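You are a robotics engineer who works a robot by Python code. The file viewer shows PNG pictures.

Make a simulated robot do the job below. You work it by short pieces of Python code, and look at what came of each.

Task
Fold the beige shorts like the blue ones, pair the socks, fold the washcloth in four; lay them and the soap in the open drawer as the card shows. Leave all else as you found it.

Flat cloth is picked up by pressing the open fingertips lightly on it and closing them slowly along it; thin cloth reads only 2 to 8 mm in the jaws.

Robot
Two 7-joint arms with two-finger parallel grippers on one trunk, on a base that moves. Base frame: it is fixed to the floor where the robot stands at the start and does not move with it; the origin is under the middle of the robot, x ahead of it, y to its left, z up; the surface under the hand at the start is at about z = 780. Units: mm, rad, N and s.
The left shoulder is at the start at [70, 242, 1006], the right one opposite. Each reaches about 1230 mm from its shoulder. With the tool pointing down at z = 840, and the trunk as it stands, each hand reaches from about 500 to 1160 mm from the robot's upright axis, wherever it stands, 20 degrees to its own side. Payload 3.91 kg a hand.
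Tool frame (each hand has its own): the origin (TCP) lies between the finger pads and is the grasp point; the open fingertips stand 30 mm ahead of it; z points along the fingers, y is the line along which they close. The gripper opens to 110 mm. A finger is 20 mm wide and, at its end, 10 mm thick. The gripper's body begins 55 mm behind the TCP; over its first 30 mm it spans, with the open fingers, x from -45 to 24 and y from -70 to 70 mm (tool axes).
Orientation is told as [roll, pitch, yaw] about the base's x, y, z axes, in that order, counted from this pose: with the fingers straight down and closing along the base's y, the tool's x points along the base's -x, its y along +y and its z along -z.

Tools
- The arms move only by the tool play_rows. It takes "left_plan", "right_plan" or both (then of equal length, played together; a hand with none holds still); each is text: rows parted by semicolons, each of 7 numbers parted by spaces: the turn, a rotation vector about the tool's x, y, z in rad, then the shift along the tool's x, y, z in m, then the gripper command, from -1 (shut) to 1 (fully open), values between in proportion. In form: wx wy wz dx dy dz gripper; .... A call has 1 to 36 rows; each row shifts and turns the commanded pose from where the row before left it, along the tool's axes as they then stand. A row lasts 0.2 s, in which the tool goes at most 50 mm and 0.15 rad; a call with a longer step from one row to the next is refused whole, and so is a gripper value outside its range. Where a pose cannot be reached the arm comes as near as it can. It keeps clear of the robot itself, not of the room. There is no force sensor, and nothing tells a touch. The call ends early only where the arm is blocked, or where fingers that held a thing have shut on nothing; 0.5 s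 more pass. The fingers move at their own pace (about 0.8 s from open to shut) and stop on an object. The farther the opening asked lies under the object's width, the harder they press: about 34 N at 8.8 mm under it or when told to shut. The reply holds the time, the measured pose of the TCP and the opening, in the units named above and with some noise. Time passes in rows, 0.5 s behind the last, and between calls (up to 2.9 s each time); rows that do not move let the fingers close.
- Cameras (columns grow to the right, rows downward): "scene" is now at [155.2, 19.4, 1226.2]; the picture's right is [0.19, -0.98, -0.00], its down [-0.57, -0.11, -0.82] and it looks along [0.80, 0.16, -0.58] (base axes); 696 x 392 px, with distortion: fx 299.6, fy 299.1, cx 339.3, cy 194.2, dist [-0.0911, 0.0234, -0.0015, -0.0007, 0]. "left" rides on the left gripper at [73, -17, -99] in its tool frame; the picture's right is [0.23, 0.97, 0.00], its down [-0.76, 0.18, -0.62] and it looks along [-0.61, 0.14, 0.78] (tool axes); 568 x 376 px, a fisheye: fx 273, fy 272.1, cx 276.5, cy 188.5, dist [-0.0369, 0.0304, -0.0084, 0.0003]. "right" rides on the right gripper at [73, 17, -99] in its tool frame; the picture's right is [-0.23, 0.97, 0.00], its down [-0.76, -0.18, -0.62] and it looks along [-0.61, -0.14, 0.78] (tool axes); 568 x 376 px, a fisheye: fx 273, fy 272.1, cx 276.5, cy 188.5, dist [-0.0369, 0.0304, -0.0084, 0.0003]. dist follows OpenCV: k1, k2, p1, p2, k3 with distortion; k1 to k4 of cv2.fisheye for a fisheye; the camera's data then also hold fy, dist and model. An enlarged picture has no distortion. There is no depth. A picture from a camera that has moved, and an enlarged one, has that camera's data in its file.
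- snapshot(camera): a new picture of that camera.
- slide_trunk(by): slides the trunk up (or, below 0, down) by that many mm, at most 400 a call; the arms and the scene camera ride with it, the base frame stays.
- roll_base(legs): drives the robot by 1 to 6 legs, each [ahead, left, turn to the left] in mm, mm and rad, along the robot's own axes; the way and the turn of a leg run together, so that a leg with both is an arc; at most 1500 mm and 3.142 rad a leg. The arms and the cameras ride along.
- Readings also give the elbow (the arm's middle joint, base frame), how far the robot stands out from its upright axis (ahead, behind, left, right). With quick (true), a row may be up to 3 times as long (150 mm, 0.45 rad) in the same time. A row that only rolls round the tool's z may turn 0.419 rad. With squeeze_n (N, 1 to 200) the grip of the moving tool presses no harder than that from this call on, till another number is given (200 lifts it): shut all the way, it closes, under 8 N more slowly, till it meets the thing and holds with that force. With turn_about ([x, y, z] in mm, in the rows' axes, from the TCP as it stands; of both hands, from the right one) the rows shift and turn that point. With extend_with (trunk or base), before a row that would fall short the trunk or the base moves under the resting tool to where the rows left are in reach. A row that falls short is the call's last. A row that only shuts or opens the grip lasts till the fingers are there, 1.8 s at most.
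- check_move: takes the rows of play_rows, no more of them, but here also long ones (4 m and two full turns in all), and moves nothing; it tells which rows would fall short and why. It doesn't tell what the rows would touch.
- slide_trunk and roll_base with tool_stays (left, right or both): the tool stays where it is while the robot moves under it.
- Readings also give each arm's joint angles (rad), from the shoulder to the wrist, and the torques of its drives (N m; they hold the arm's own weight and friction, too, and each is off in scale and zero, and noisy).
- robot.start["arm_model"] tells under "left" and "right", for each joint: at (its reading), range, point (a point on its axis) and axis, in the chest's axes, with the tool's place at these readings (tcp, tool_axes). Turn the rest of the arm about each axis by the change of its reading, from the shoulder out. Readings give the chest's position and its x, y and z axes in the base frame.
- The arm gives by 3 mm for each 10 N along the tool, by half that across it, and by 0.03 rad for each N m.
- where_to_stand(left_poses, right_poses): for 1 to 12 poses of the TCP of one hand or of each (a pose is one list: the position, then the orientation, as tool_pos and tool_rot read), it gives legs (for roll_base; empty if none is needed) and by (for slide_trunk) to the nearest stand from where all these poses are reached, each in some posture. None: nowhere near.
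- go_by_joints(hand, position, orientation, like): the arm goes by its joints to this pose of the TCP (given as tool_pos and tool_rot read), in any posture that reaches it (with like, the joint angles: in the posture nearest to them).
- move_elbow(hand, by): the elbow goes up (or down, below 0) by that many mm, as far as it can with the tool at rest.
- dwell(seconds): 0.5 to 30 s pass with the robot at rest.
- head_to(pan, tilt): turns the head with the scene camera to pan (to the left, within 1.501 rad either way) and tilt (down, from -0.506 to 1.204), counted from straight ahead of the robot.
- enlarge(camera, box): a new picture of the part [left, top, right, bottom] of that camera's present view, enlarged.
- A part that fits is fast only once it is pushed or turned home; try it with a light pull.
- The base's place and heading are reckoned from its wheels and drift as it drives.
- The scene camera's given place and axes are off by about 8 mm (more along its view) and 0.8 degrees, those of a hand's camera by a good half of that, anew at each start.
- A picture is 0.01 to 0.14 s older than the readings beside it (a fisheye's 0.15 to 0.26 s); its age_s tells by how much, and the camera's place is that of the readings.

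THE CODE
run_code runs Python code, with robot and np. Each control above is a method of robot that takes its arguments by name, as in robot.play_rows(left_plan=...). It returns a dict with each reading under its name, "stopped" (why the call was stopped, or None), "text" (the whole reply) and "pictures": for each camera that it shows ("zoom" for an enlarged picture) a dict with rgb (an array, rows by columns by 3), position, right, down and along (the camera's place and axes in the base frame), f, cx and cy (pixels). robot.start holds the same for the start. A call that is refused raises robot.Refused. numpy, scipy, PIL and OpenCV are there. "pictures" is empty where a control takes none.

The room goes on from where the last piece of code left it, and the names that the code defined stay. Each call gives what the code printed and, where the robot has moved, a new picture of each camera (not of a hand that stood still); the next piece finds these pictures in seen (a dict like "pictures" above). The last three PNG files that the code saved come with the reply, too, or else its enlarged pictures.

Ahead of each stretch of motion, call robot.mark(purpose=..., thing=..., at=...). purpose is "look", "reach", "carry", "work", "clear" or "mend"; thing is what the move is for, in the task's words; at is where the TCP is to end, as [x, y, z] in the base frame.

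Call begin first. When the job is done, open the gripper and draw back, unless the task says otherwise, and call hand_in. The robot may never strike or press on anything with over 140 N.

Request:
begin()

```text
The code runs in /workdir/runs/start0.
t: 0.0
left_tool_pos: [622.0, 326.8, 945.5]
left_tool_rot: [0.0, 0.0, 0.0]
left_width: 110.0
left_joint angles: [1.801, 1.154, -1.555, 2.14, 1.766, -1.707, 1.0]
left_joint torques: [31.64, -3.32, 18.01, -2.79, -0.08, 0.01, -0.39]
left_elbow: [316.0, 722.0, 1065.0]
right_tool_pos: [700.7, -235.8, 1031.2]
right_tool_rot: [-0.004, 0.0, 0.0]
right_width: 110.0
right_joint angles: [1.977, 0.895, -1.651, 1.918, -1.258, 1.705, -2.108]
right_joint torques: [28.17, -11.25, 19.83, -3.85, 0.46, 0.15, 0.23]
right_elbow: [408.0, -642.0, 1148.0]
trunk travel left (down, up): [-451.0, 489.0]
robot x, y, heading: [1.8, -0.7, 0.0]
stands out: [760.0, 270.0, 800.0, 720.0]
chest position: [8.4, 0.7, 1005.5]
chest axes: [[1.0, -0.0001, -0.0084], [0.0001, 1.0, -0.0007], [0.0084, 0.0007, 1.0]]
head pan, tilt: [0.192, 0.607]
at 0 s; pictures: scene, right, left
```

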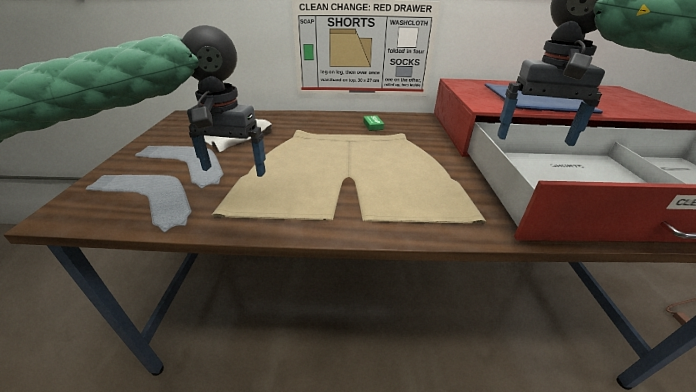

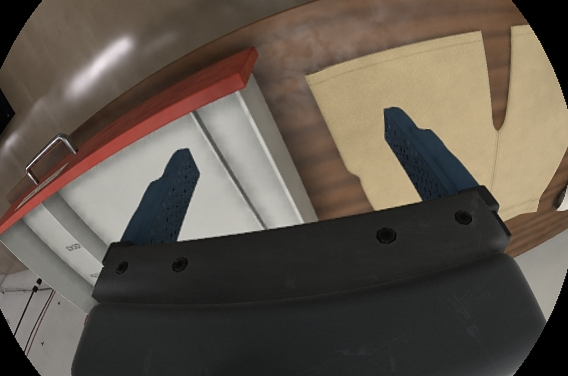

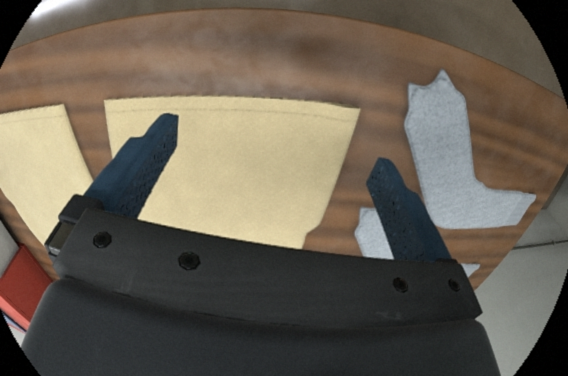

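```python
import numpy as np, cv2
from PIL import Image
print(robot.start.keys())
for k,v in robot.start['pictures'].items():
    print(k,{a:(b if a!='rgb' else b.shape) for a,b in v.items()})
r=robot.enlarge(camera='scene',box=[290,0,440,100])
print(r['text'])
Image.fromarray(r['pictures']['zoom']['rgb']).save('card.png')
r=robot.enlarge(camera='scene',box=[430,60,696,250])
Image.fromarray(r['pictures']['zoom']['rgb']).save('dr.png')
r=robot.enlarge(camera='scene',box=[70,100,300,250])
Image.fromarray(r['pictures']['zoom']['rgb']).save('l.png')
print(robot.start['arm_model'])
```

```text
dict_keys(['stopped', 'text', 't', 'left_tool_pos', 'left_tool_rot', 'left_width', 'left_joint angles', 'left_joint torques', 'left_elbow', 'right_tool_pos', 'right_tool_rot', 'right_width', 'right_joint angles', 'right_joint torques', 'right_elbow', 'trunk travel left (down, up)', 'robot x, y, heading', 'stands out', 'chest position', 'chest axes', 'head pan, tilt', 'pictures', 'arm_model'])
scene {'position': array([ 155.2,   19.4, 1226.2]), 'right': array([ 1.916e-01, -9.815e-01, -9.000e-04]), 'down': array([-0.5677, -0.1101, -0.8158]), 'along': array([ 0.8006,  0.1568, -0.5783]), 'f': 299.6, 'cx': 339.3, 'cy': 194.2, 'fy': 299.1, 'dist': array([-0.0911,  0.0234, -0.0015, -0.0007,  0.    ]), 'model': 'radial', 'age_s': 0.035, 'rgb': (392, 696, 3)}
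right {'position': array([ 627.5, -218.1, 1130.3]), 'right': array([ 0.226 ,  0.9741, -0.0036]), 'down': array([ 0.7625, -0.1745,  0.6231]), 'along': array([ 0.6062, -0.1435, -0.7822]), 'f': 273.0, 'cx': 276.5, 'cy': 188.5, 'fy': 272.1, 'dist': array([-0.0369,  0.0304, -0.0084,  0.0003]), 'model': 'fisheye', 'age_s': 0.218, 'rgb': (376, 568, 3)}
left {'position': array([ 548.4,  309.4, 1044.9]), 'right': array([-2.285e-01,  9.736e-01, -4.000e-04]), 'down': array([0.7621, 0.1791, 0.6222]), 'along': array([ 0.6058,  0.1418, -0.7829]), 'f': 273.0, 'cx': 276.5, 'cy': 188.5, 'fy': 272.1, 'dist': array([-0.0369,  0.0304, -0.0084,  0.0003]), 'model': 'fisheye', 'age_s': 0.198, 'rgb': (376, 568, 3)}
3.61 times; it has an f, cx and cy of its own
{'left': {'at': [1.80205, 1.15384, -1.55526, 2.14047, 1.7668, -1.70676, 1.0006], 'range': [[-1.15192, 2.96706], [-0.40143, 2.56563], [-2.56563, 2.56563], [0.03491, 2.51327], [-2.86234, 2.86234], [-2.00713, 2.00713], [-3.00197, 3.00197]], 'point': [[61.6, 155.2, 1.4], [61.6, 241.8, 1.4], [125.4, 390.1, 17.1], [307.1, 721.2, 62.4], [422.2, 608.4, 92.9], [603.0, 325.2, 141.4], [603.9, 325.3, 86.4]], 'axis': [[0.0, -1.0, -0.0007], [-0.2373, -0.0007, 0.9714], [-0.3934, -0.9143, -0.0968], [0.2511, -0.0056, -0.9679], [-0.5326, 0.8342, -0.143], [-0.8417, -0.5398, -0.0141], [-0.016, -0.0012, 0.9999]], 'slides': [False, False, False, False, False, False, False], 'tcp': [606.1, 325.5, -48.5], 'tool_axes': [[-0.9999, 0.0, -0.016], [0.0, 1.0, 0.0012], [0.016, 0.0012, -0.9999]]}, 'right': {'at': [1.97659, 0.89605, -1.65108, 1.91812, -1.25873, 1.70484, -2.10888], 'range': [[-1.15192, 2.96706], [-0.40143, 2.56563], [-2.56563, 2.56563], [0.03491, 2.51327], [-2.86234, 2.86234], [-2.00713, 2.00713], [-3.00197, 3.00197]], 'point': [[61.6, -156.6, 1.1], [61.6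, -243.2, 1.1], [154.3, -369.9, 41.8], [398.5, -642.5, 145.7], [508.6, -525.9, 179.9], [680.3, -237.0, 227.6], [681.2, -237.1, 172.6]], 'axis': [[0.0, -1.0, -0.0007], [0.4025, 0.0007, -0.9154], [0.5719, -0.7811, 0.2509], [-0.3438, 0.0495, 0.9377], [0.5057, 0.8512, 0.1405], [-0.8586, 0.5125, -0.0144], [0.0159, -0.0015, -0.9999]], 'slides': [False, False, False, False, False, False, False], 'tcp': [683.3, -237.3, 37.6], 'tool_axes': [[-0.9999, 0.0, -0.0159], [0.0, 1.0, -0.0015], [0.0159, -0.0015, -0.9999]]}}
at 0 s; pictures: card.png, dr.png, l.png
```

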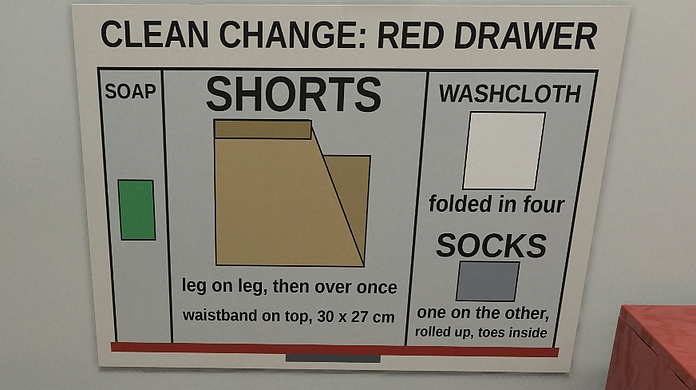

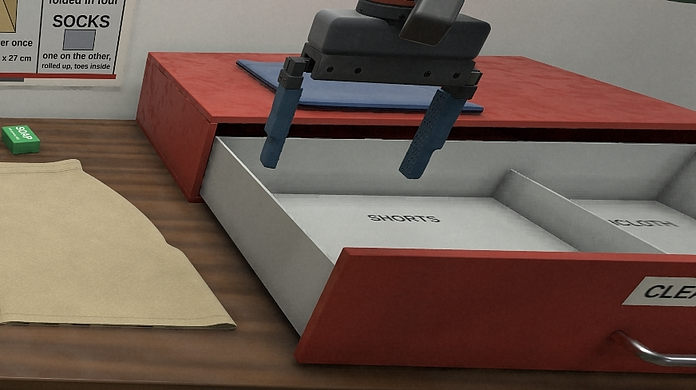

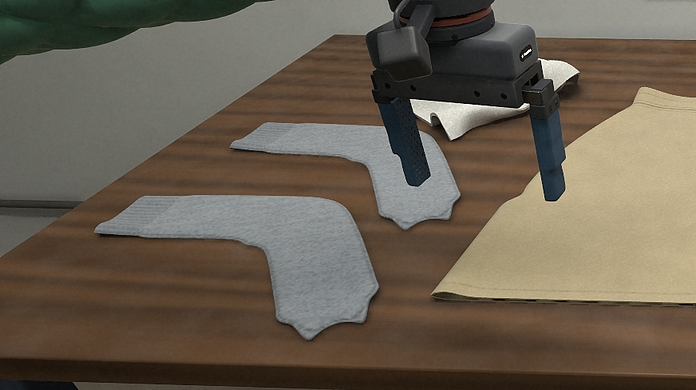

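```python
import numpy as np, cv2
from PIL import Image, ImageDraw
from scipy.spatial.transform import Rotation as Rot
def camR(p): return np.array([p['right'],p['down'],p['along']],float)
def proj(p,P):
    P=np.atleast_2d(np.array(P,float)); X=(P-np.array(p['position']))@camR(p).T
    f=p['f'];fy=p.get('fy',f); m=p.get('model'); d=p.get('dist')
    if m=='fisheye':
        r=np.hypot(X[:,0],X[:,1]); th=np.arctan2(r,X[:,2])
        td=th*(1+d[0]*th**2+d[1]*th**4+d[2]*th**6+d[3]*th**8)
        s=td/np.maximum(r,1e-9); x=X[:,0]*s;y=X[:,1]*s
        bad=th>1.5
    else:
        z=np.maximum(X[:,2],1e-3); x=X[:,0]/z;y=X[:,1]/z; bad=(X[:,2]<1)|(x*x+y*y>4)
        if m=='radial':
            r2=x*x+y*y; k=1+d[0]*r2+d[1]*r2**2+d[4]*r2**3
            x,y=x*k+2*d[2]*x*y+d[3]*(r2+2*x*x), y*k+d[2]*(r2+2*y*y)+2*d[3]*x*y
    uv=np.c_[f*x+p['cx'],fy*y+p['cy']]; uv[bad]=-1000
    return uv
def ray(p,uv):
    uv=np.atleast_2d(np.array(uv,float)); f=p['f'];fy=p.get('fy',f); m=p.get('model'); d=p.get('dist')
    x=(uv[:,0]-p['cx'])/f;y=(uv[:,1]-p['cy'])/fy
    if m=='fisheye':
        td=np.hypot(x,y); th=td.copy()
        for i in range(30): th=td/(1+d[0]*th**2+d[1]*th**4+d[2]*th**6+d[3]*th**8)
        s=np.sin(th)/np.maximum(td,1e-9); D=np.c_[x*s,y*s,np.cos(th)]
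    else:
        if m=='radial':
            x0,y0=x.copy(),y.copy()
            for i in range(40):
                r2=x*x+y*y; k=1+d[0]*r2+d[1]*r2**2+d[4]*r2**3
                x,y=(x0-2*d[2]*x*y-d[3]*(r2+2*x*x))/k,(y0-d[2]*(r2+2*y*y)-2*d[3]*x*y)/k
        D=np.c_[x,y,np.ones_like(x)]
    D=D@camR(p); return D/np.linalg.norm(D,axis=1)[:,None]
def bp(p,uv,z=780):
    D=ray(p,uv); o=np.array(p['position']); return o+D*((z-o[2])/D[:,2])[:,None]
def tri(*obs):
    A=np.zeros((3,3));b=np.zeros(3)
    for p,uv in obs:
        d=ray(p,uv)[0];M=np.eye(3)-np.outer(d,d);A+=M;b+=M@np.array(p['position'])
    P=np.linalg.solve(A,b)
    return P,[np.round(proj(p,P)[0]-uv,1) for p,uv in obs]
def top(p,x0,x1,y0,y1,z=780,s=1.0,fn=None,grid=50,pts=None):
    xs=x1-np.arange(int((x1-x0)*s))/s; ys=y1-np.arange(int((y1-y0)*s))/s
    X,Y=np.meshgrid(xs,ys,indexing='ij')
    uv=proj(p,np.c_[X.ravel(),Y.ravel(),np.full(X.size,z)]).reshape(*X.shape,2).astype(np.float32)
    im=cv2.remap(np.ascontiguousarray(p['rgb']),uv[...,0],uv[...,1],cv2.INTER_CUBIC)
    if grid:
        ov=im.copy()
        for x in range(int(np.ceil(x0/grid)*grid),int(x1),grid):
            v=int(round((x1-x)*s)); cv2.line(ov,(0,v),(im.shape[1],v),(0,255,255),1)
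        for y in range(int(np.ceil(y0/grid)*grid),int(y1),grid):
            u=int(round((y1-y)*s)); cv2.line(ov,(u,0),(u,im.shape[0]),(0,255,255),1)
        im=cv2.addWeighted(im,0.8,ov,0.2,0)
        for x in range(int(np.ceil(x0/grid)*grid),int(x1),grid):
            cv2.putText(im,str(x),(0,int((x1-x)*s)),0,0.38,(255,255,0),1,cv2.LINE_AA)
        for y in range(int(np.ceil(y0/grid)*grid),int(y1),grid):
            cv2.putText(im,str(y),(int((y1-y)*s)-10,10),0,0.38,(255,255,0),1,cv2.LINE_AA)
    if pts is not None:
        for q in pts: cv2.circle(im,(int(round((y1-q[1])*s)),int(round((x1-q[0])*s))),3,(255,0,0),-1)
    if fn: Image.fromarray(im).save(fn)
    return im
S0=robot.start['pictures']
top(S0['scene'],450,1400,-750,800,fn='top0.png',s=0.9)
r=robot.enlarge(camera='scene',box=[470,65,620,135])
Image.fromarray(r['pictures']['zoom']['rgb']).save('blue.png')
r=robot.enlarge(camera='scene',box=[190,105,300,165])
Image.fromarray(r['pictures']['zoom']['rgb']).save('wc.png')
```

```text
at 0 s; pictures: top0.png, blue.png, wc.png
```

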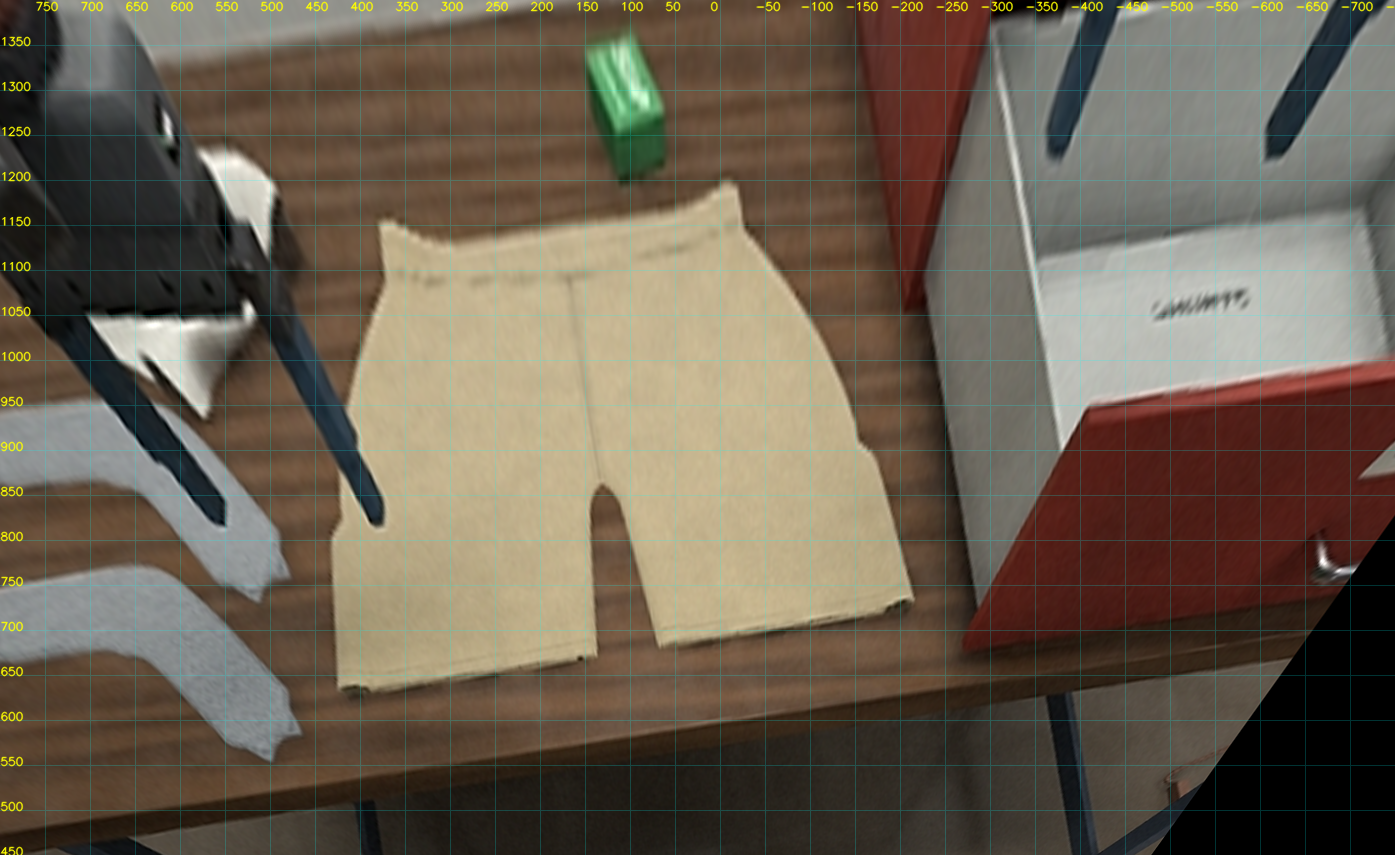

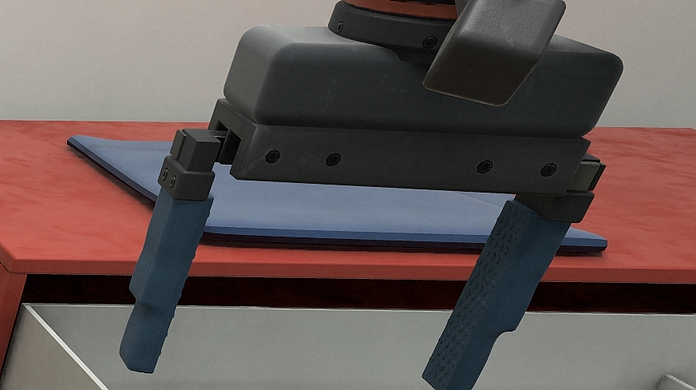

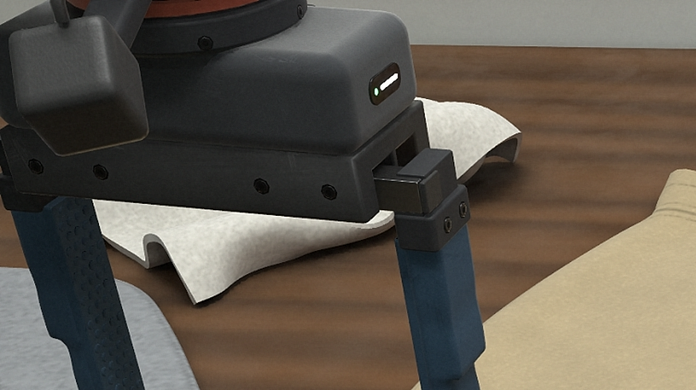

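```python
robot.mark(purpose='look',thing='blue shorts, washcloth and drawer',at=[622,327,1245])
r=robot.slide_trunk(by=300); print(r['text'])
r=robot.head_to(pan=0.0,tilt=0.75); print(r['text'])
```

```text
t: 4.2
left_tool_pos: [622.7, 327.2, 1244.8]
left_tool_rot: [0.0, 0.002, 0.0]
left_width: 110.0
left_joint angles: [1.798, 1.157, -1.55, 2.145, 1.766, -1.707, 1.004]
left_joint torques: [31.96, -2.73, 18.08, -2.32, 0.0, -0.15, -0.36]
left_elbow: [315.0, 723.0, 1364.0]
right_tool_pos: [701.6, -235.8, 1330.3]
right_tool_rot: [-0.004, 0.002, 0.0]
right_width: 110.0
right_joint angles: [1.976, 0.899, -1.649, 1.923, -1.258, 1.705, -2.107]
right_joint torques: [28.88, -11.23, 19.3, -3.53, 0.73, 0.25, 0.21]
right_elbow: [407.0, -643.0, 1448.0]
trunk travel left (down, up): [-751.0, 189.0]
robot x, y, heading: [1.8, -0.7, 0.0]
stands out: [760.0, 270.0, 810.0, 730.0]
chest position: [11.4, 1.0, 1306.0]
chest axes: [[1.0, -0.0001, -0.0087], [0.0001, 1.0, -0.0008], [0.0087, 0.0008, 1.0]]
head pan, tilt: [0.192, 0.607]
t: 5.3
left_tool_pos: [622.1, 327.1, 1245.3]
left_tool_rot: [0.0, 0.002, 0.0]
left_width: 110.0
left_joint angles: [1.798, 1.157, -1.55, 2.147, 1.766, -1.709, 1.004]
left_joint torques: [32.66, -3.28, 17.47, -3.78, -0.11, -0.07, -0.38]
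left_elbow: [315.0, 723.0, 1364.0]
right_tool_pos: [701.1, -235.8, 1330.9]
right_tool_rot: [-0.004, 0.002, 0.0]
right_width: 110.0
right_joint angles: [1.976, 0.899, -1.649, 1.923, -1.258, 1.705, -2.105]
right_joint torques: [28.52, -11.22, 19.08, -3.95, 0.58, 0.22, 0.22]
right_elbow: [407.0, -643.0, 1448.0]
trunk travel left (down, up): [-751.0, 189.0]
robot x, y, heading: [1.8, -0.7, 0.0]
stands out: [760.0, 270.0, 810.0, 730.0]
chest position: [11.0, 0.9, 1306.1]
chest axes: [[1.0, -0.0001, -0.0084], [0.0001, 1.0, -0.0007], [0.0084, 0.0007, 1.0]]
head pan, tilt: [0.0, 0.75]
at 5 s; pictures: scene, right, left
```

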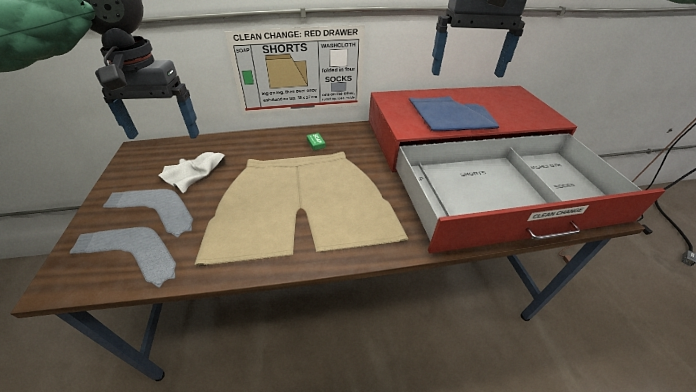

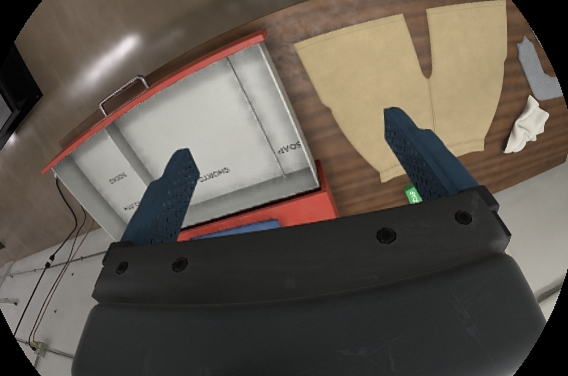

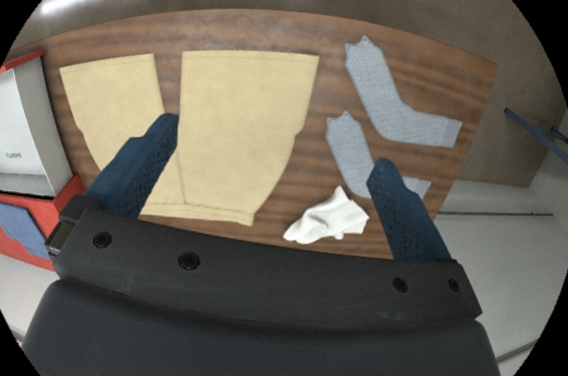

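```python
S1=dict(seen)
def zoom(box,fn=None,cam='scene'):
    r=robot.enlarge(camera=cam,box=[int(b) for b in box]); p=r['pictures']['zoom']
    if fn: Image.fromarray(p['rgb']).save(fn)
    return p
zb=zoom([400,80,516,145],'blue.png')
zd=zoom([390,120,670,260],'dr.png')
zw=zoom([135,138,251,203],'wc.png')
print({a:(b if a!='rgb' else b.shape) for a,b in zb.items()})
```

```text
{'position': array([1.5330e+02, 1.1000e+00, 1.5134e+03]), 'right': array([ 3.e-04, -1.e+00,  7.e-04]), 'down': array([-6.884e-01, -7.000e-04, -7.254e-01]), 'along': array([ 7.254e-01, -3.000e-04, -6.884e-01]), 'f': 1678.8, 'cx': -340.1, 'cy': 667.2, 'age_s': 0.042, 'rgb': (390, 696, 3)}
at 5 s; pictures: blue.png, dr.png, wc.png
```

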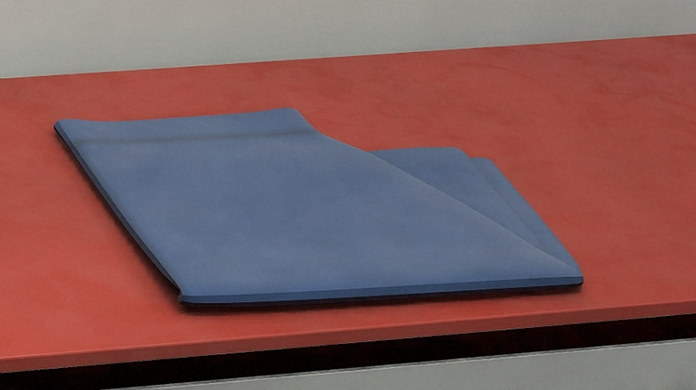

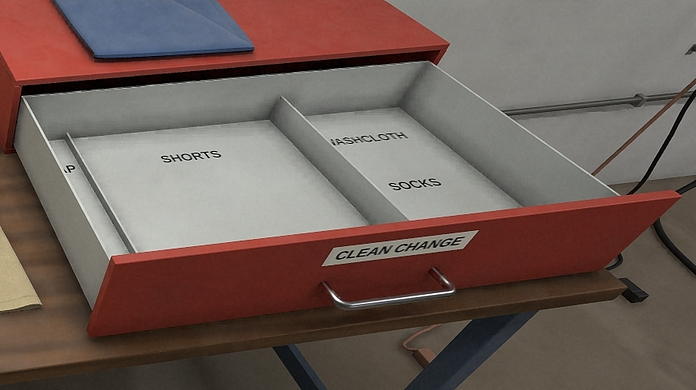

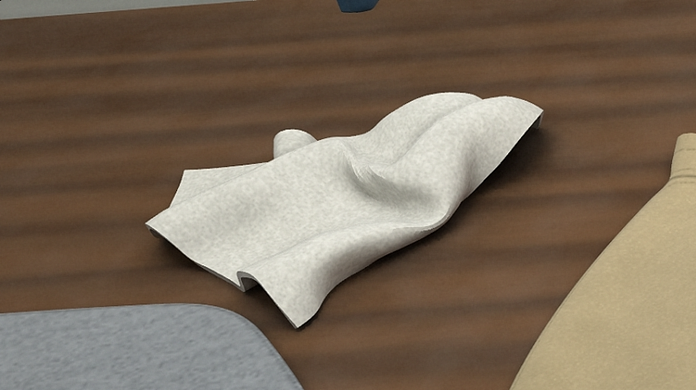

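```python
za=zoom([180,135,420,275])
top(za,550,1300,-300,500,s=1.3,fn='top1.png')
top(S1['scene'],450,1500,-1100,950,s=0.7,fn='top2.png',grid=100)
top(S1['left'],450,1300,0,950,s=1.0,fn='top3.png')
```

```text
at 5 s; pictures: top1.png, top2.png, top3.png
```

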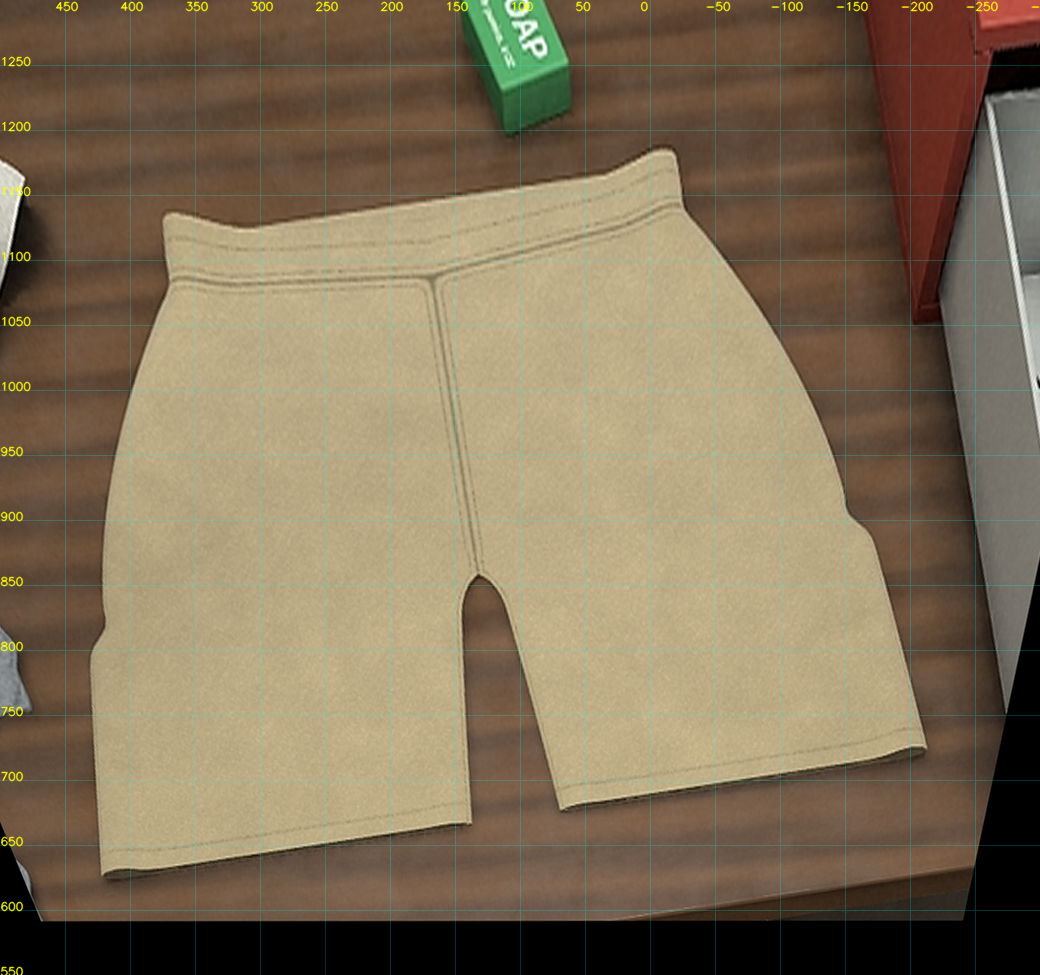

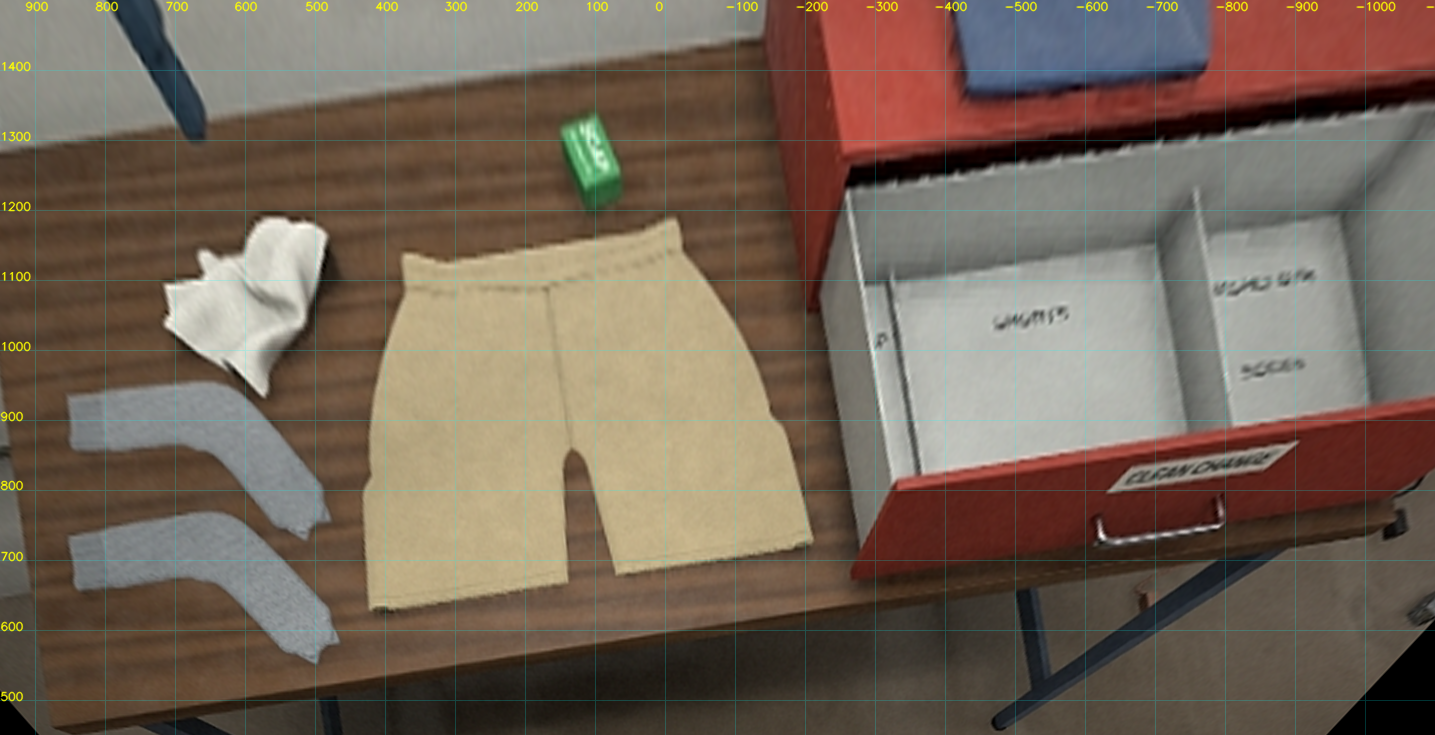

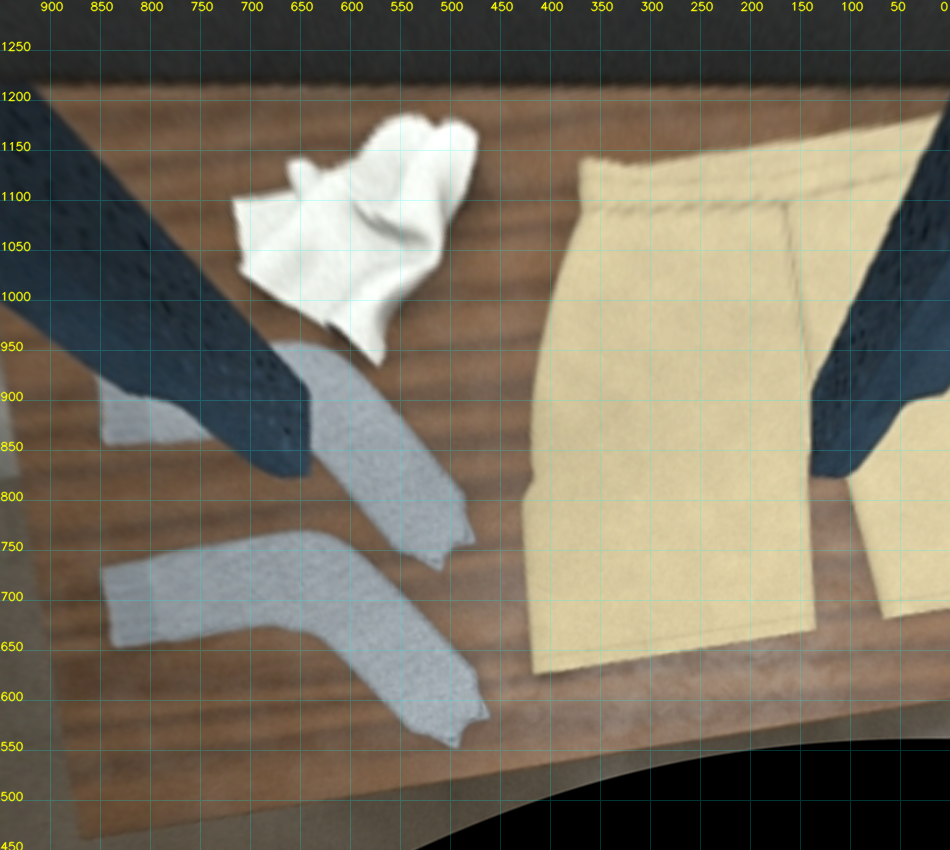

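```python
A0=0.153
def Rz(a): return np.array([[np.cos(a),-np.sin(a),0],[np.sin(a),np.cos(a),0],[0,0,1]])
RT=Rz(A0)
def toT(P): return np.array(P,float)@RT
def toB(P): return np.array(P,float)@RT.T
def camT(p):
    q=dict(p)
    for k in ['position','right','down','along']: q[k]=toT(p[k])
    return q
np.set_printoptions(precision=1,suppress=True,linewidth=160)
zd=camT(zd); zb=camT(zb)
T0={k:camT(v) for k,v in S0.items()}; T1={k:camT(v) for k,v in S1.items()}
print('front top left',tri((zd,[110,256]),(T0['scene'],[537.5,181.5]),(T0['right'],[254,46])))
print('front top right',tri((zd,[681,193]),(T1['right'],[41,174])))
print('cab top left',tri((T1['scene'],[399,141.5]),(T0['scene'],[473.5,114])))
print('drawer back left top',tri((zd,[21,97]),(T0['scene'],[476,123])))
print('divider back top',tri((zd,[282,97]),(T0['scene'],[616.5,142])))
print('floor corner',tri((zd,[270,120]),(T0['scene'],[609,155.5])))
print('bottom front left',bp(zd,[88,335],782))
for n,uv in [('floor back L',[75,138]),('floor back div',[270,120]),('floor back R',[400,107])]:
    print(n,bp(zd,uv,795))
top(zb,1000,1450,-950,-450,z=925,s=1.6,fn='blue.png')
top(T1['right'],550,1150,-1200,-300,z=795,s=1.3,fn='dr.png')
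# card rectified
c=np.array(Image.open('card.png'))
H=cv2.getPerspectiveTransform(np.float32([[98,68],[598,70],[552,348],[117,343]]),np.float32([[20,20],[700,20],[700,420],[20,420]]))
Image.fromarray(cv2.warpPerspective(c,H,(720,460))).save('card2.png')
```

```text
front top left (array([ 605.2, -340.2,  951.9]), [array([-4.4,  5.8]), array([-0. , -3.2]), array([-7.9,  3.1])])
front top right (array([  634.9, -1155. ,   912.2]), [array([-5.2,  2. ]), array([-1.2,  0.8])])
cab top left (array([1005.6, -366.4,  921.9]), [array([-0.6, -0.1]), array([0.8, 0.2])])
drawer back left top (array([1008.1, -376.7,  894.4]), [array([1.4, 0.3]), array([-0.8, -0.2])])
divider back top (array([1002.2, -846.3,  850.3]), [array([-0.1, -0. ]), array([0.1, 0. ])])
floor corner (array([ 997.9, -841.3,  804.7]), [array([0.2, 0.1]), array([-0.1, -0. ])])
bottom front left [[ 624. -364.  782.]]
floor back L [[1012.7 -487.3  795. ]]
floor back div [[1009.8 -852.3  795. ]]
floor back R [[ 1010.6 -1111.4   795. ]]
at 5 s; pictures: blue.png, dr.png, card2.png
```

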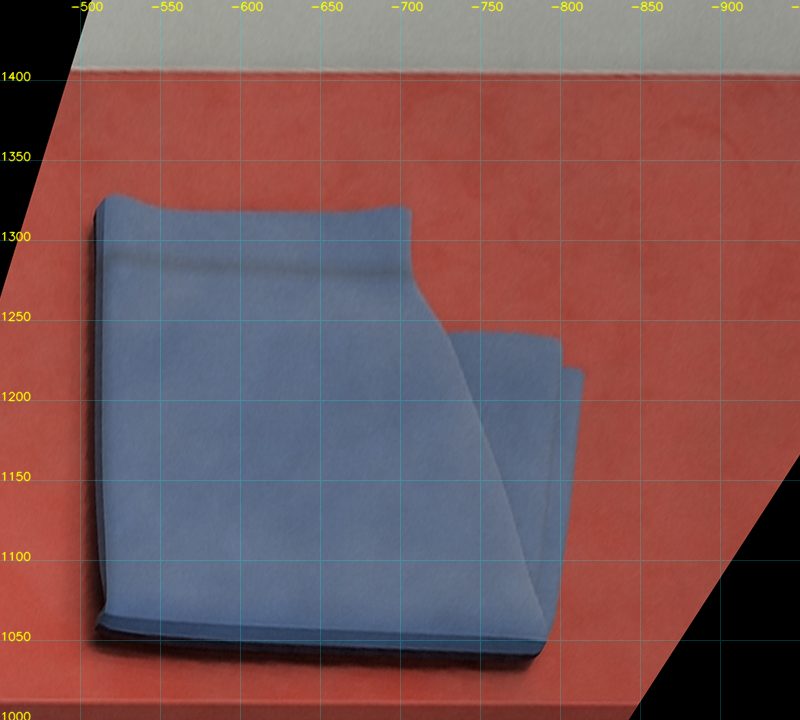

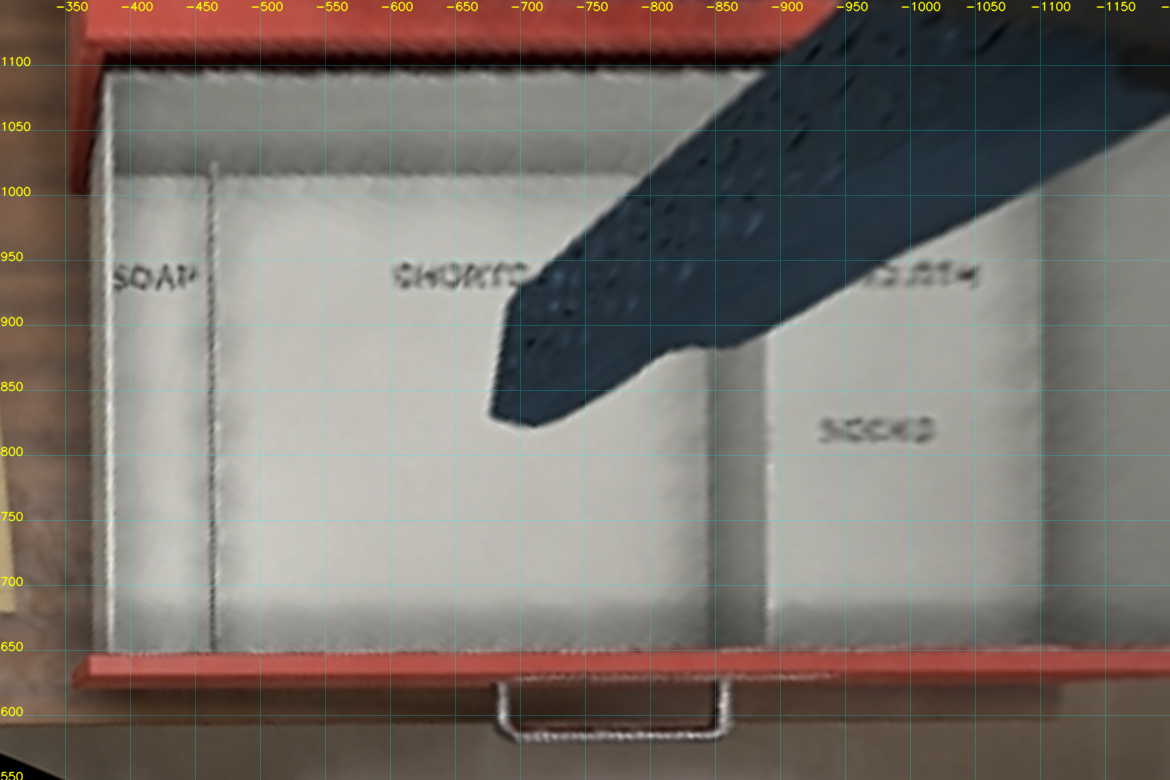

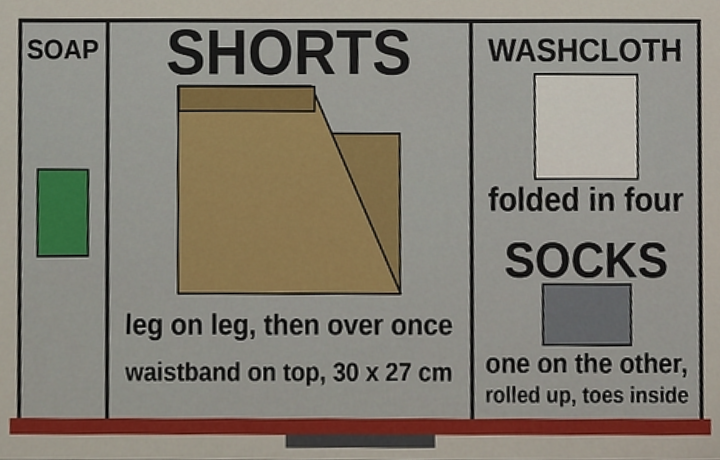

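```python
z1=camT(zoom([180,235,260,280],'a.png'))
z2=camT(zoom([225,145,305,190],'b.png'))
z3=camT(zoom([55,180,215,292],'c.png'))
```

```text
at 5 s; pictures: a.png, b.png, c.png
```

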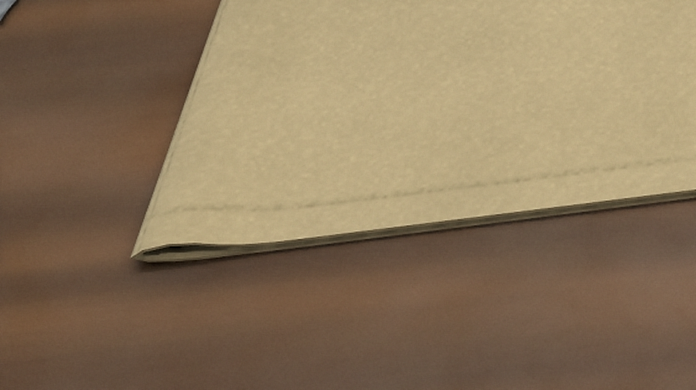

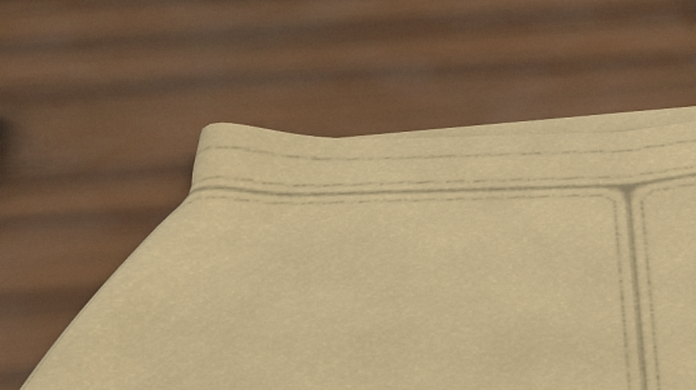

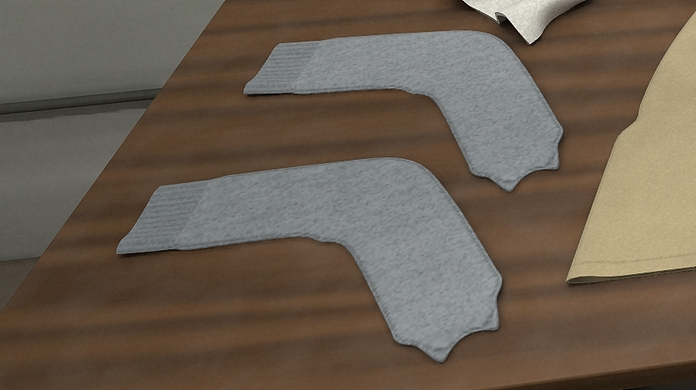

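```python
from scipy.interpolate import PchipInterpolator, CubicHermiteSpline
from scipy.spatial.transform import Slerp
from scipy.optimize import least_squares
R0=np.diag([-1.,1,-1])
def rpy2R(r): return Rot.from_euler('xyz',r).as_matrix()@R0
def R2rpy(R): return Rot.from_matrix(R@R0).as_euler('xyz')
def ori(yaw=0,tilt=0,tdir=0):
    # table frame, degrees. fingers lean by tilt toward direction tdir (0=+u, 90=+v)
    d=np.radians(tdir); ax=np.array([np.sin(d),-np.cos(d),0])
    return Rot.from_rotvec(ax*np.radians(tilt)).as_matrix()@Rz(np.radians(yaw))@R0
def G(w): return float(np.clip(w/55-1,-1,1))
last=r
cmd={}
def sync(r,hands=('left','right')):
    for h in hands:
        g=cmd[h][2] if h in cmd else 110
        cmd[h]=(toT(r[h+'_tool_pos']),RT.T@rpy2R(r[h+'_tool_rot']),g)
last=robot.snapshot(camera='scene'); print(last['text'])
def rows(h,poses,start=None):
    p,R,_=start or cmd[h]; out=[]
    for q,Q,w in poses:
        wv=Rot.from_matrix(R.T@Q).as_rotvec(); d=R.T@(np.array(q,float)-p)/1000
        out.append(' '.join('%.6f'%x for x in [*wv,*d,G(w)])); p,R=np.array(q,float),Q
    return out
def report(r):
    s='t=%.1f'%r['t']+(' STOPPED: %s'%r['stopped'] if r['stopped'] else '')
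    for h in ('left','right'):
        p=toT(r[h+'_tool_pos']); R=RT.T@rpy2R(r[h+'_tool_rot'])
        e=Rot.from_matrix(R@cmd[h][1].T).as_rotvec()
        s+='\n %s %s err %s rot err %s w=%.1f j=%s elbow %s'%(h,p.round(1),(p-cmd[h][0]).round(1),np.degrees(e).round(1),r[h+'_width'],[round(x,2) for x in r[h+'_joint angles']],toT(r[h+'_elbow']).round())
    print(s)
def play(P,quiet=False,**kw):
    global last
    n=len(next(iter(P.values())))
    k=int(np.ceil(n/36)); cuts=np.linspace(0,n,k+1).astype(int)
    for a,b in zip(cuts[:-1],cuts[1:]):
        args={h+'_plan':'; '.join(rows(h,P[h][a:b])) for h in P}
        r=robot.play_rows(**args,**kw); last=r
        for h in P: q=P[h][b-1]; cmd[h]=(np.array(q[0],float),q[1],q[2])
        if r['stopped'] or 'short' in r['text']:
            print(r['text']); report(r); raise RuntimeError('stopped')
    if not quiet: report(r)
    return r
def path(K,v=40,w=0.12,start=None):
    # K: {hand:[(pos,R,width),...]}, v: mm per row (scalar or per segment)
    m=len(next(iter(K.values()))); v=np.broadcast_to(v,(m,)).astype(float)
    KK={}
    for h in K:
        L=[(start or cmd)[h]]
        for k in K[h]:
            L.append((np.array(k[0],float) if k[0] is not None else L[-1][0],k[1] if k[1] is not None else L[-1][1],k[2] if k[2] is not None else L[-1][2]))
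        KK[h]=L
    d=np.array([max([0.6]+[max(np.linalg.norm(L[i+1][0]-L[i][0])/v[i],Rot.from_matrix(L[i].__getitem__(1).T@L[i+1][1]).magnitude()/w) for L in KK.values()]) for i in range(m)])
    d[0]+=0.5; d[-1]+=0.7
    t=np.r_[0,np.cumsum(d)]; n=int(np.ceil(t[-1]))
    while True:
        ts=np.linspace(0,t[-1],n+1); out={}; ok=True
        for h,L in KK.items():
            Ps=np.array([k[0] for k in L]); dd=PchipInterpolator(t,Ps).derivative()(t)
            sl=np.diff(Ps,axis=0)/d[:,None]; dd[0]=0.6*sl[0]; dd[-1]=0.4*sl[-1]
            pp=CubicHermiteSpline(t,Ps,dd)(ts); RR=Slerp(t,Rot.from_matrix([k[1] for k in L]))(ts)
            ww=np.interp(ts,t,[k[2] for k in L])
            if np.linalg.norm(np.diff(pp,axis=0),axis=1).max()>49 or (RR[:-1].inv()*RR[1:]).magnitude().max()>0.147: ok=False
            out[h]=[(pp[i],RR[i].as_matrix(),ww[i]) for i in range(1,n+1)]
        if ok: return out
        n+=1
def cat(*Ps): return {h:sum([P[h] for P in Ps],[]) for h in Ps[0]}
def endof(P): return {h:P[h][-1] for h in P}
def check(P,step=None):
    n=len(next(iter(P.values()))); step=step or int(np.ceil(n/36))
    idx=sorted(set(list(range(step-1,n,step))+[n-1]))
    r=robot.check_move(**{h+'_plan':'; '.join(rows(h,[P[h][i] for i in idx])) for h in P}); print(r['text']); return r
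AM=robot.start['arm_model']
def fk(h,q):
    m=AM[h]; R=np.eye(3); t=np.zeros(3); pts=[]
    for i in range(7):
        a=np.array(m['axis'][i]);a=a/np.linalg.norm(a); p=np.array(m['point'][i])
        pts.append(R@p+t)
        Ri=Rot.from_rotvec(a*(q[i]-m['at'][i])).as_matrix(); t=t+R@(p-Ri@p); R=R@Ri
    return R@np.array(m['tcp'])+t, R@np.array(m['tool_axes']).T, np.array(pts)
for h in AM:
    p,R,pts=fk(h,AM[h]['at']); print(h,np.linalg.norm(pts[3]-pts[1]),np.linalg.norm(pts[5]-pts[3]),np.linalg.norm(p-pts[5]))
zaT=camT(za)
top(zaT,640,1380,-370,400,z=783,s=1.3,fn='top1.png')
for hd in [0]:
    L=[[*toB([1130,180,812]),*R2rpy(RT@ori(0))],[*toB([1130,-180,825]),*R2rpy(RT@ori(0))]]
    Rr=[[*toB([715,300,812]),*R2rpy(RT@ori(0))],[*toB([715,-300,825]),*R2rpy(RT@ori(0))]]
    print(robot.where_to_stand(left_poses=[list(map(float,x)) for x in L],right_poses=[list(map(float,x)) for x in Rr])['text'])
```

```text
taken
left 542.0476086101663 500.61343369909684 189.92553804057
right 542.0804921780527 500.54879881985534 190.02391954698754
legs: [[300.0, 0.0, 0.0]]
by: -100.0
at 5 s; pictures: scene, top1.png
```

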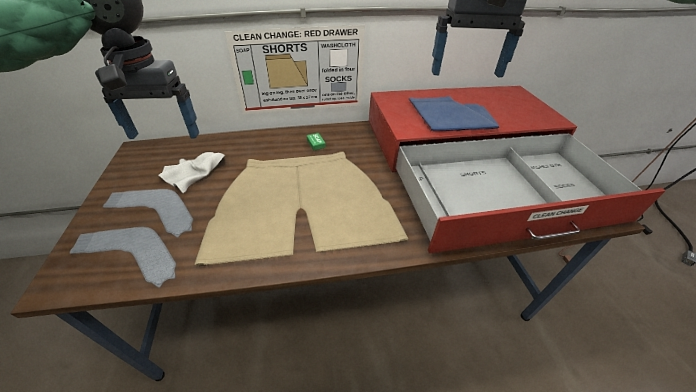

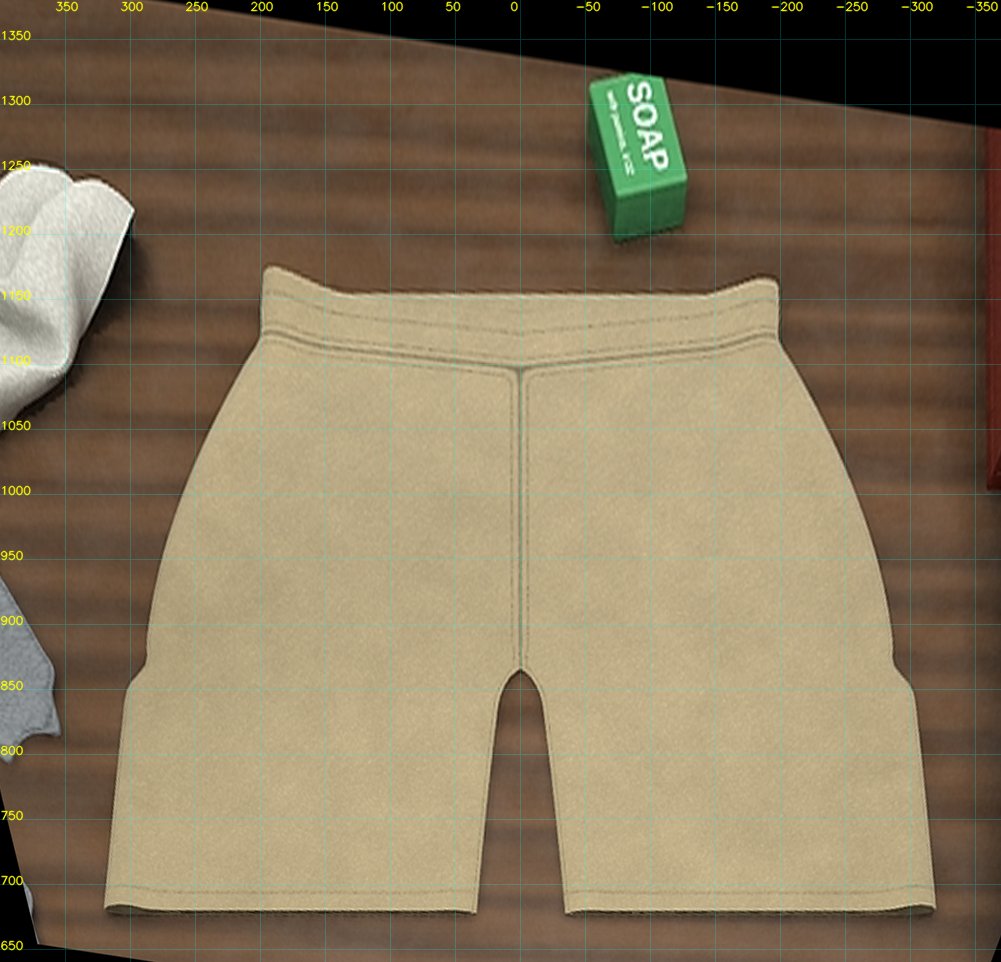

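```python
robot.mark(purpose='reach',thing='beige shorts',at=[795,455,1245])
r=robot.roll_base(legs=[[226,20,0.153]]); print(r['text'])
r=robot.head_to(pan=0.0,tilt=0.95); last=r
sync(r); report(r)
```

```text
t: 8.3
left_tool_pos: [791.1, 454.0, 1246.3]
left_tool_rot: [-0.002, 0.0, 0.152]
left_width: 110.0
left_joint angles: [1.798, 1.159, -1.55, 2.147, 1.768, -1.709, 1.004]
left_joint torques: [31.34, -4.34, 17.88, -2.93, -0.15, 0.07, -0.32]
left_elbow: [429.0, 799.0, 1364.0]
right_tool_pos: [953.9, -90.8, 1332.0]
right_tool_rot: [-0.004, 0.0, 0.152]
right_width: 110.0
right_joint angles: [1.976, 0.899, -1.649, 1.925, -1.258, 1.707, -2.105]
right_joint torques: [28.36, -11.31, 19.1, -3.61, 0.42, 0.01, 0.17]
right_elbow: [726.0, -537.0, 1448.0]
trunk travel left (down, up): [-752.0, 188.0]
robot x, y, heading: [226.7, 34.1, 0.151]
stands out: [760.0, 270.0, 810.0, 730.0]
chest position: [236.7, 39.3, 1306.1]
chest axes: [[0.9885, 0.1508, -0.0077], [-0.1508, 0.9886, -0.0008], [0.0075, 0.0019, 1.0]]
head pan, tilt: [0.0, 0.75]
t=9.4
 left [ 852.5  327.8 1245.2] err [0. 0. 0.] rot err [0. 0. 0.] w=110.0 j=[1.8, 1.16, -1.55, 2.15, 1.77, -1.71, 1.0] elbow [ 546.  724. 1364.]
 right [ 930.5 -235.2 1330.8] err [0. 0. 0.] rot err [0. 0. 0.] w=110.0 j=[1.98, 0.9, -1.65, 1.92, -1.26, 1.71, -2.11] elbow [ 636. -641. 1448.]
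at 9 s; pictures: scene, right, left
```

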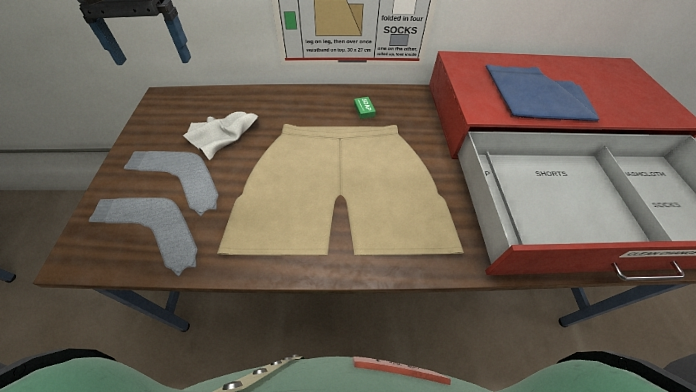

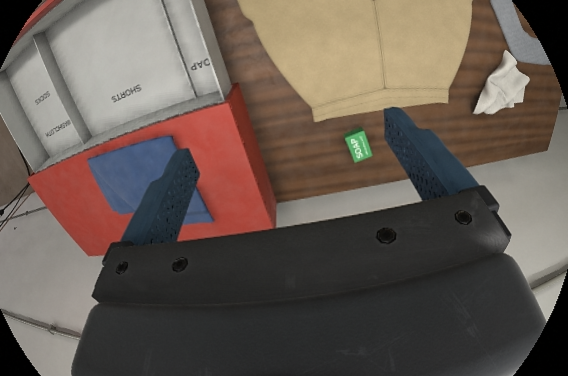

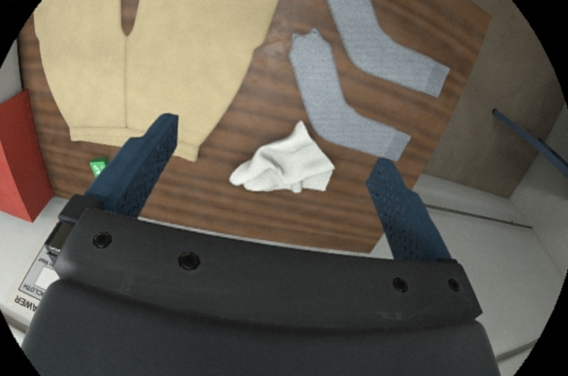

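```python
T2={k:camT(v) for k,v in seen.items()}
def zT(box,fn=None,cam='scene'): return camT(zoom(box,fn,cam))
def zbox(x0,x1,y0,y1,z=783,cam=None):
    p=cam or camT(robot.snapshot(camera='scene')['pictures']['scene'])
    uv=proj(p,[[x,y,z] for x in (x0,x1) for y in (y0,y1)])
    return [max(0,uv[:,0].min()-3),max(0,uv[:,1].min()-3),min(696,uv[:,0].max()+3),min(392,uv[:,1].max()+3)]
def view(x0,x1,y0,y1,z=783,s=None,fn='top.png',raw=None,pts=None,grid=50):
    b=zbox(x0,x1,y0,y1,z); p=zT(b,raw)
    s=s or min(3.0,900/max(x1-x0,y1-y0))
    top(p,x0,x1,y0,y1,z=z,s=s,fn=fn,pts=pts,grid=grid); return p
z2=view(640,1380,-370,400,s=1.3)
def fold1(hw,hh):
    up={hw:[([1095,190,900],ori(0),50),([1095,190,812],None,50)],hh:[([735,290,900],ori(0),50),([735,290,812],None,50)]}
    P=path(up)
    th=np.linspace(0,np.pi,13)[1:]
    Q={hw:[(np.array([1095,180*np.cos(t),812+150*np.sin(t)]),ori(0),0) for t in th],hh:[(np.array([735,280*np.cos(t),812+230*np.sin(t)]),ori(0),0) for t in th]}
    return {h:P[h][::2]+[P[h][-1]]+Q[h] for h in P}
for a,b in [('left','right'),('right','left')]:
    print('waist',a); check(fold1(a,b))
```

```text
waist left
every row is in reach
waist right
every row is in reach
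at 9 s; pictures: scene, top.png
```

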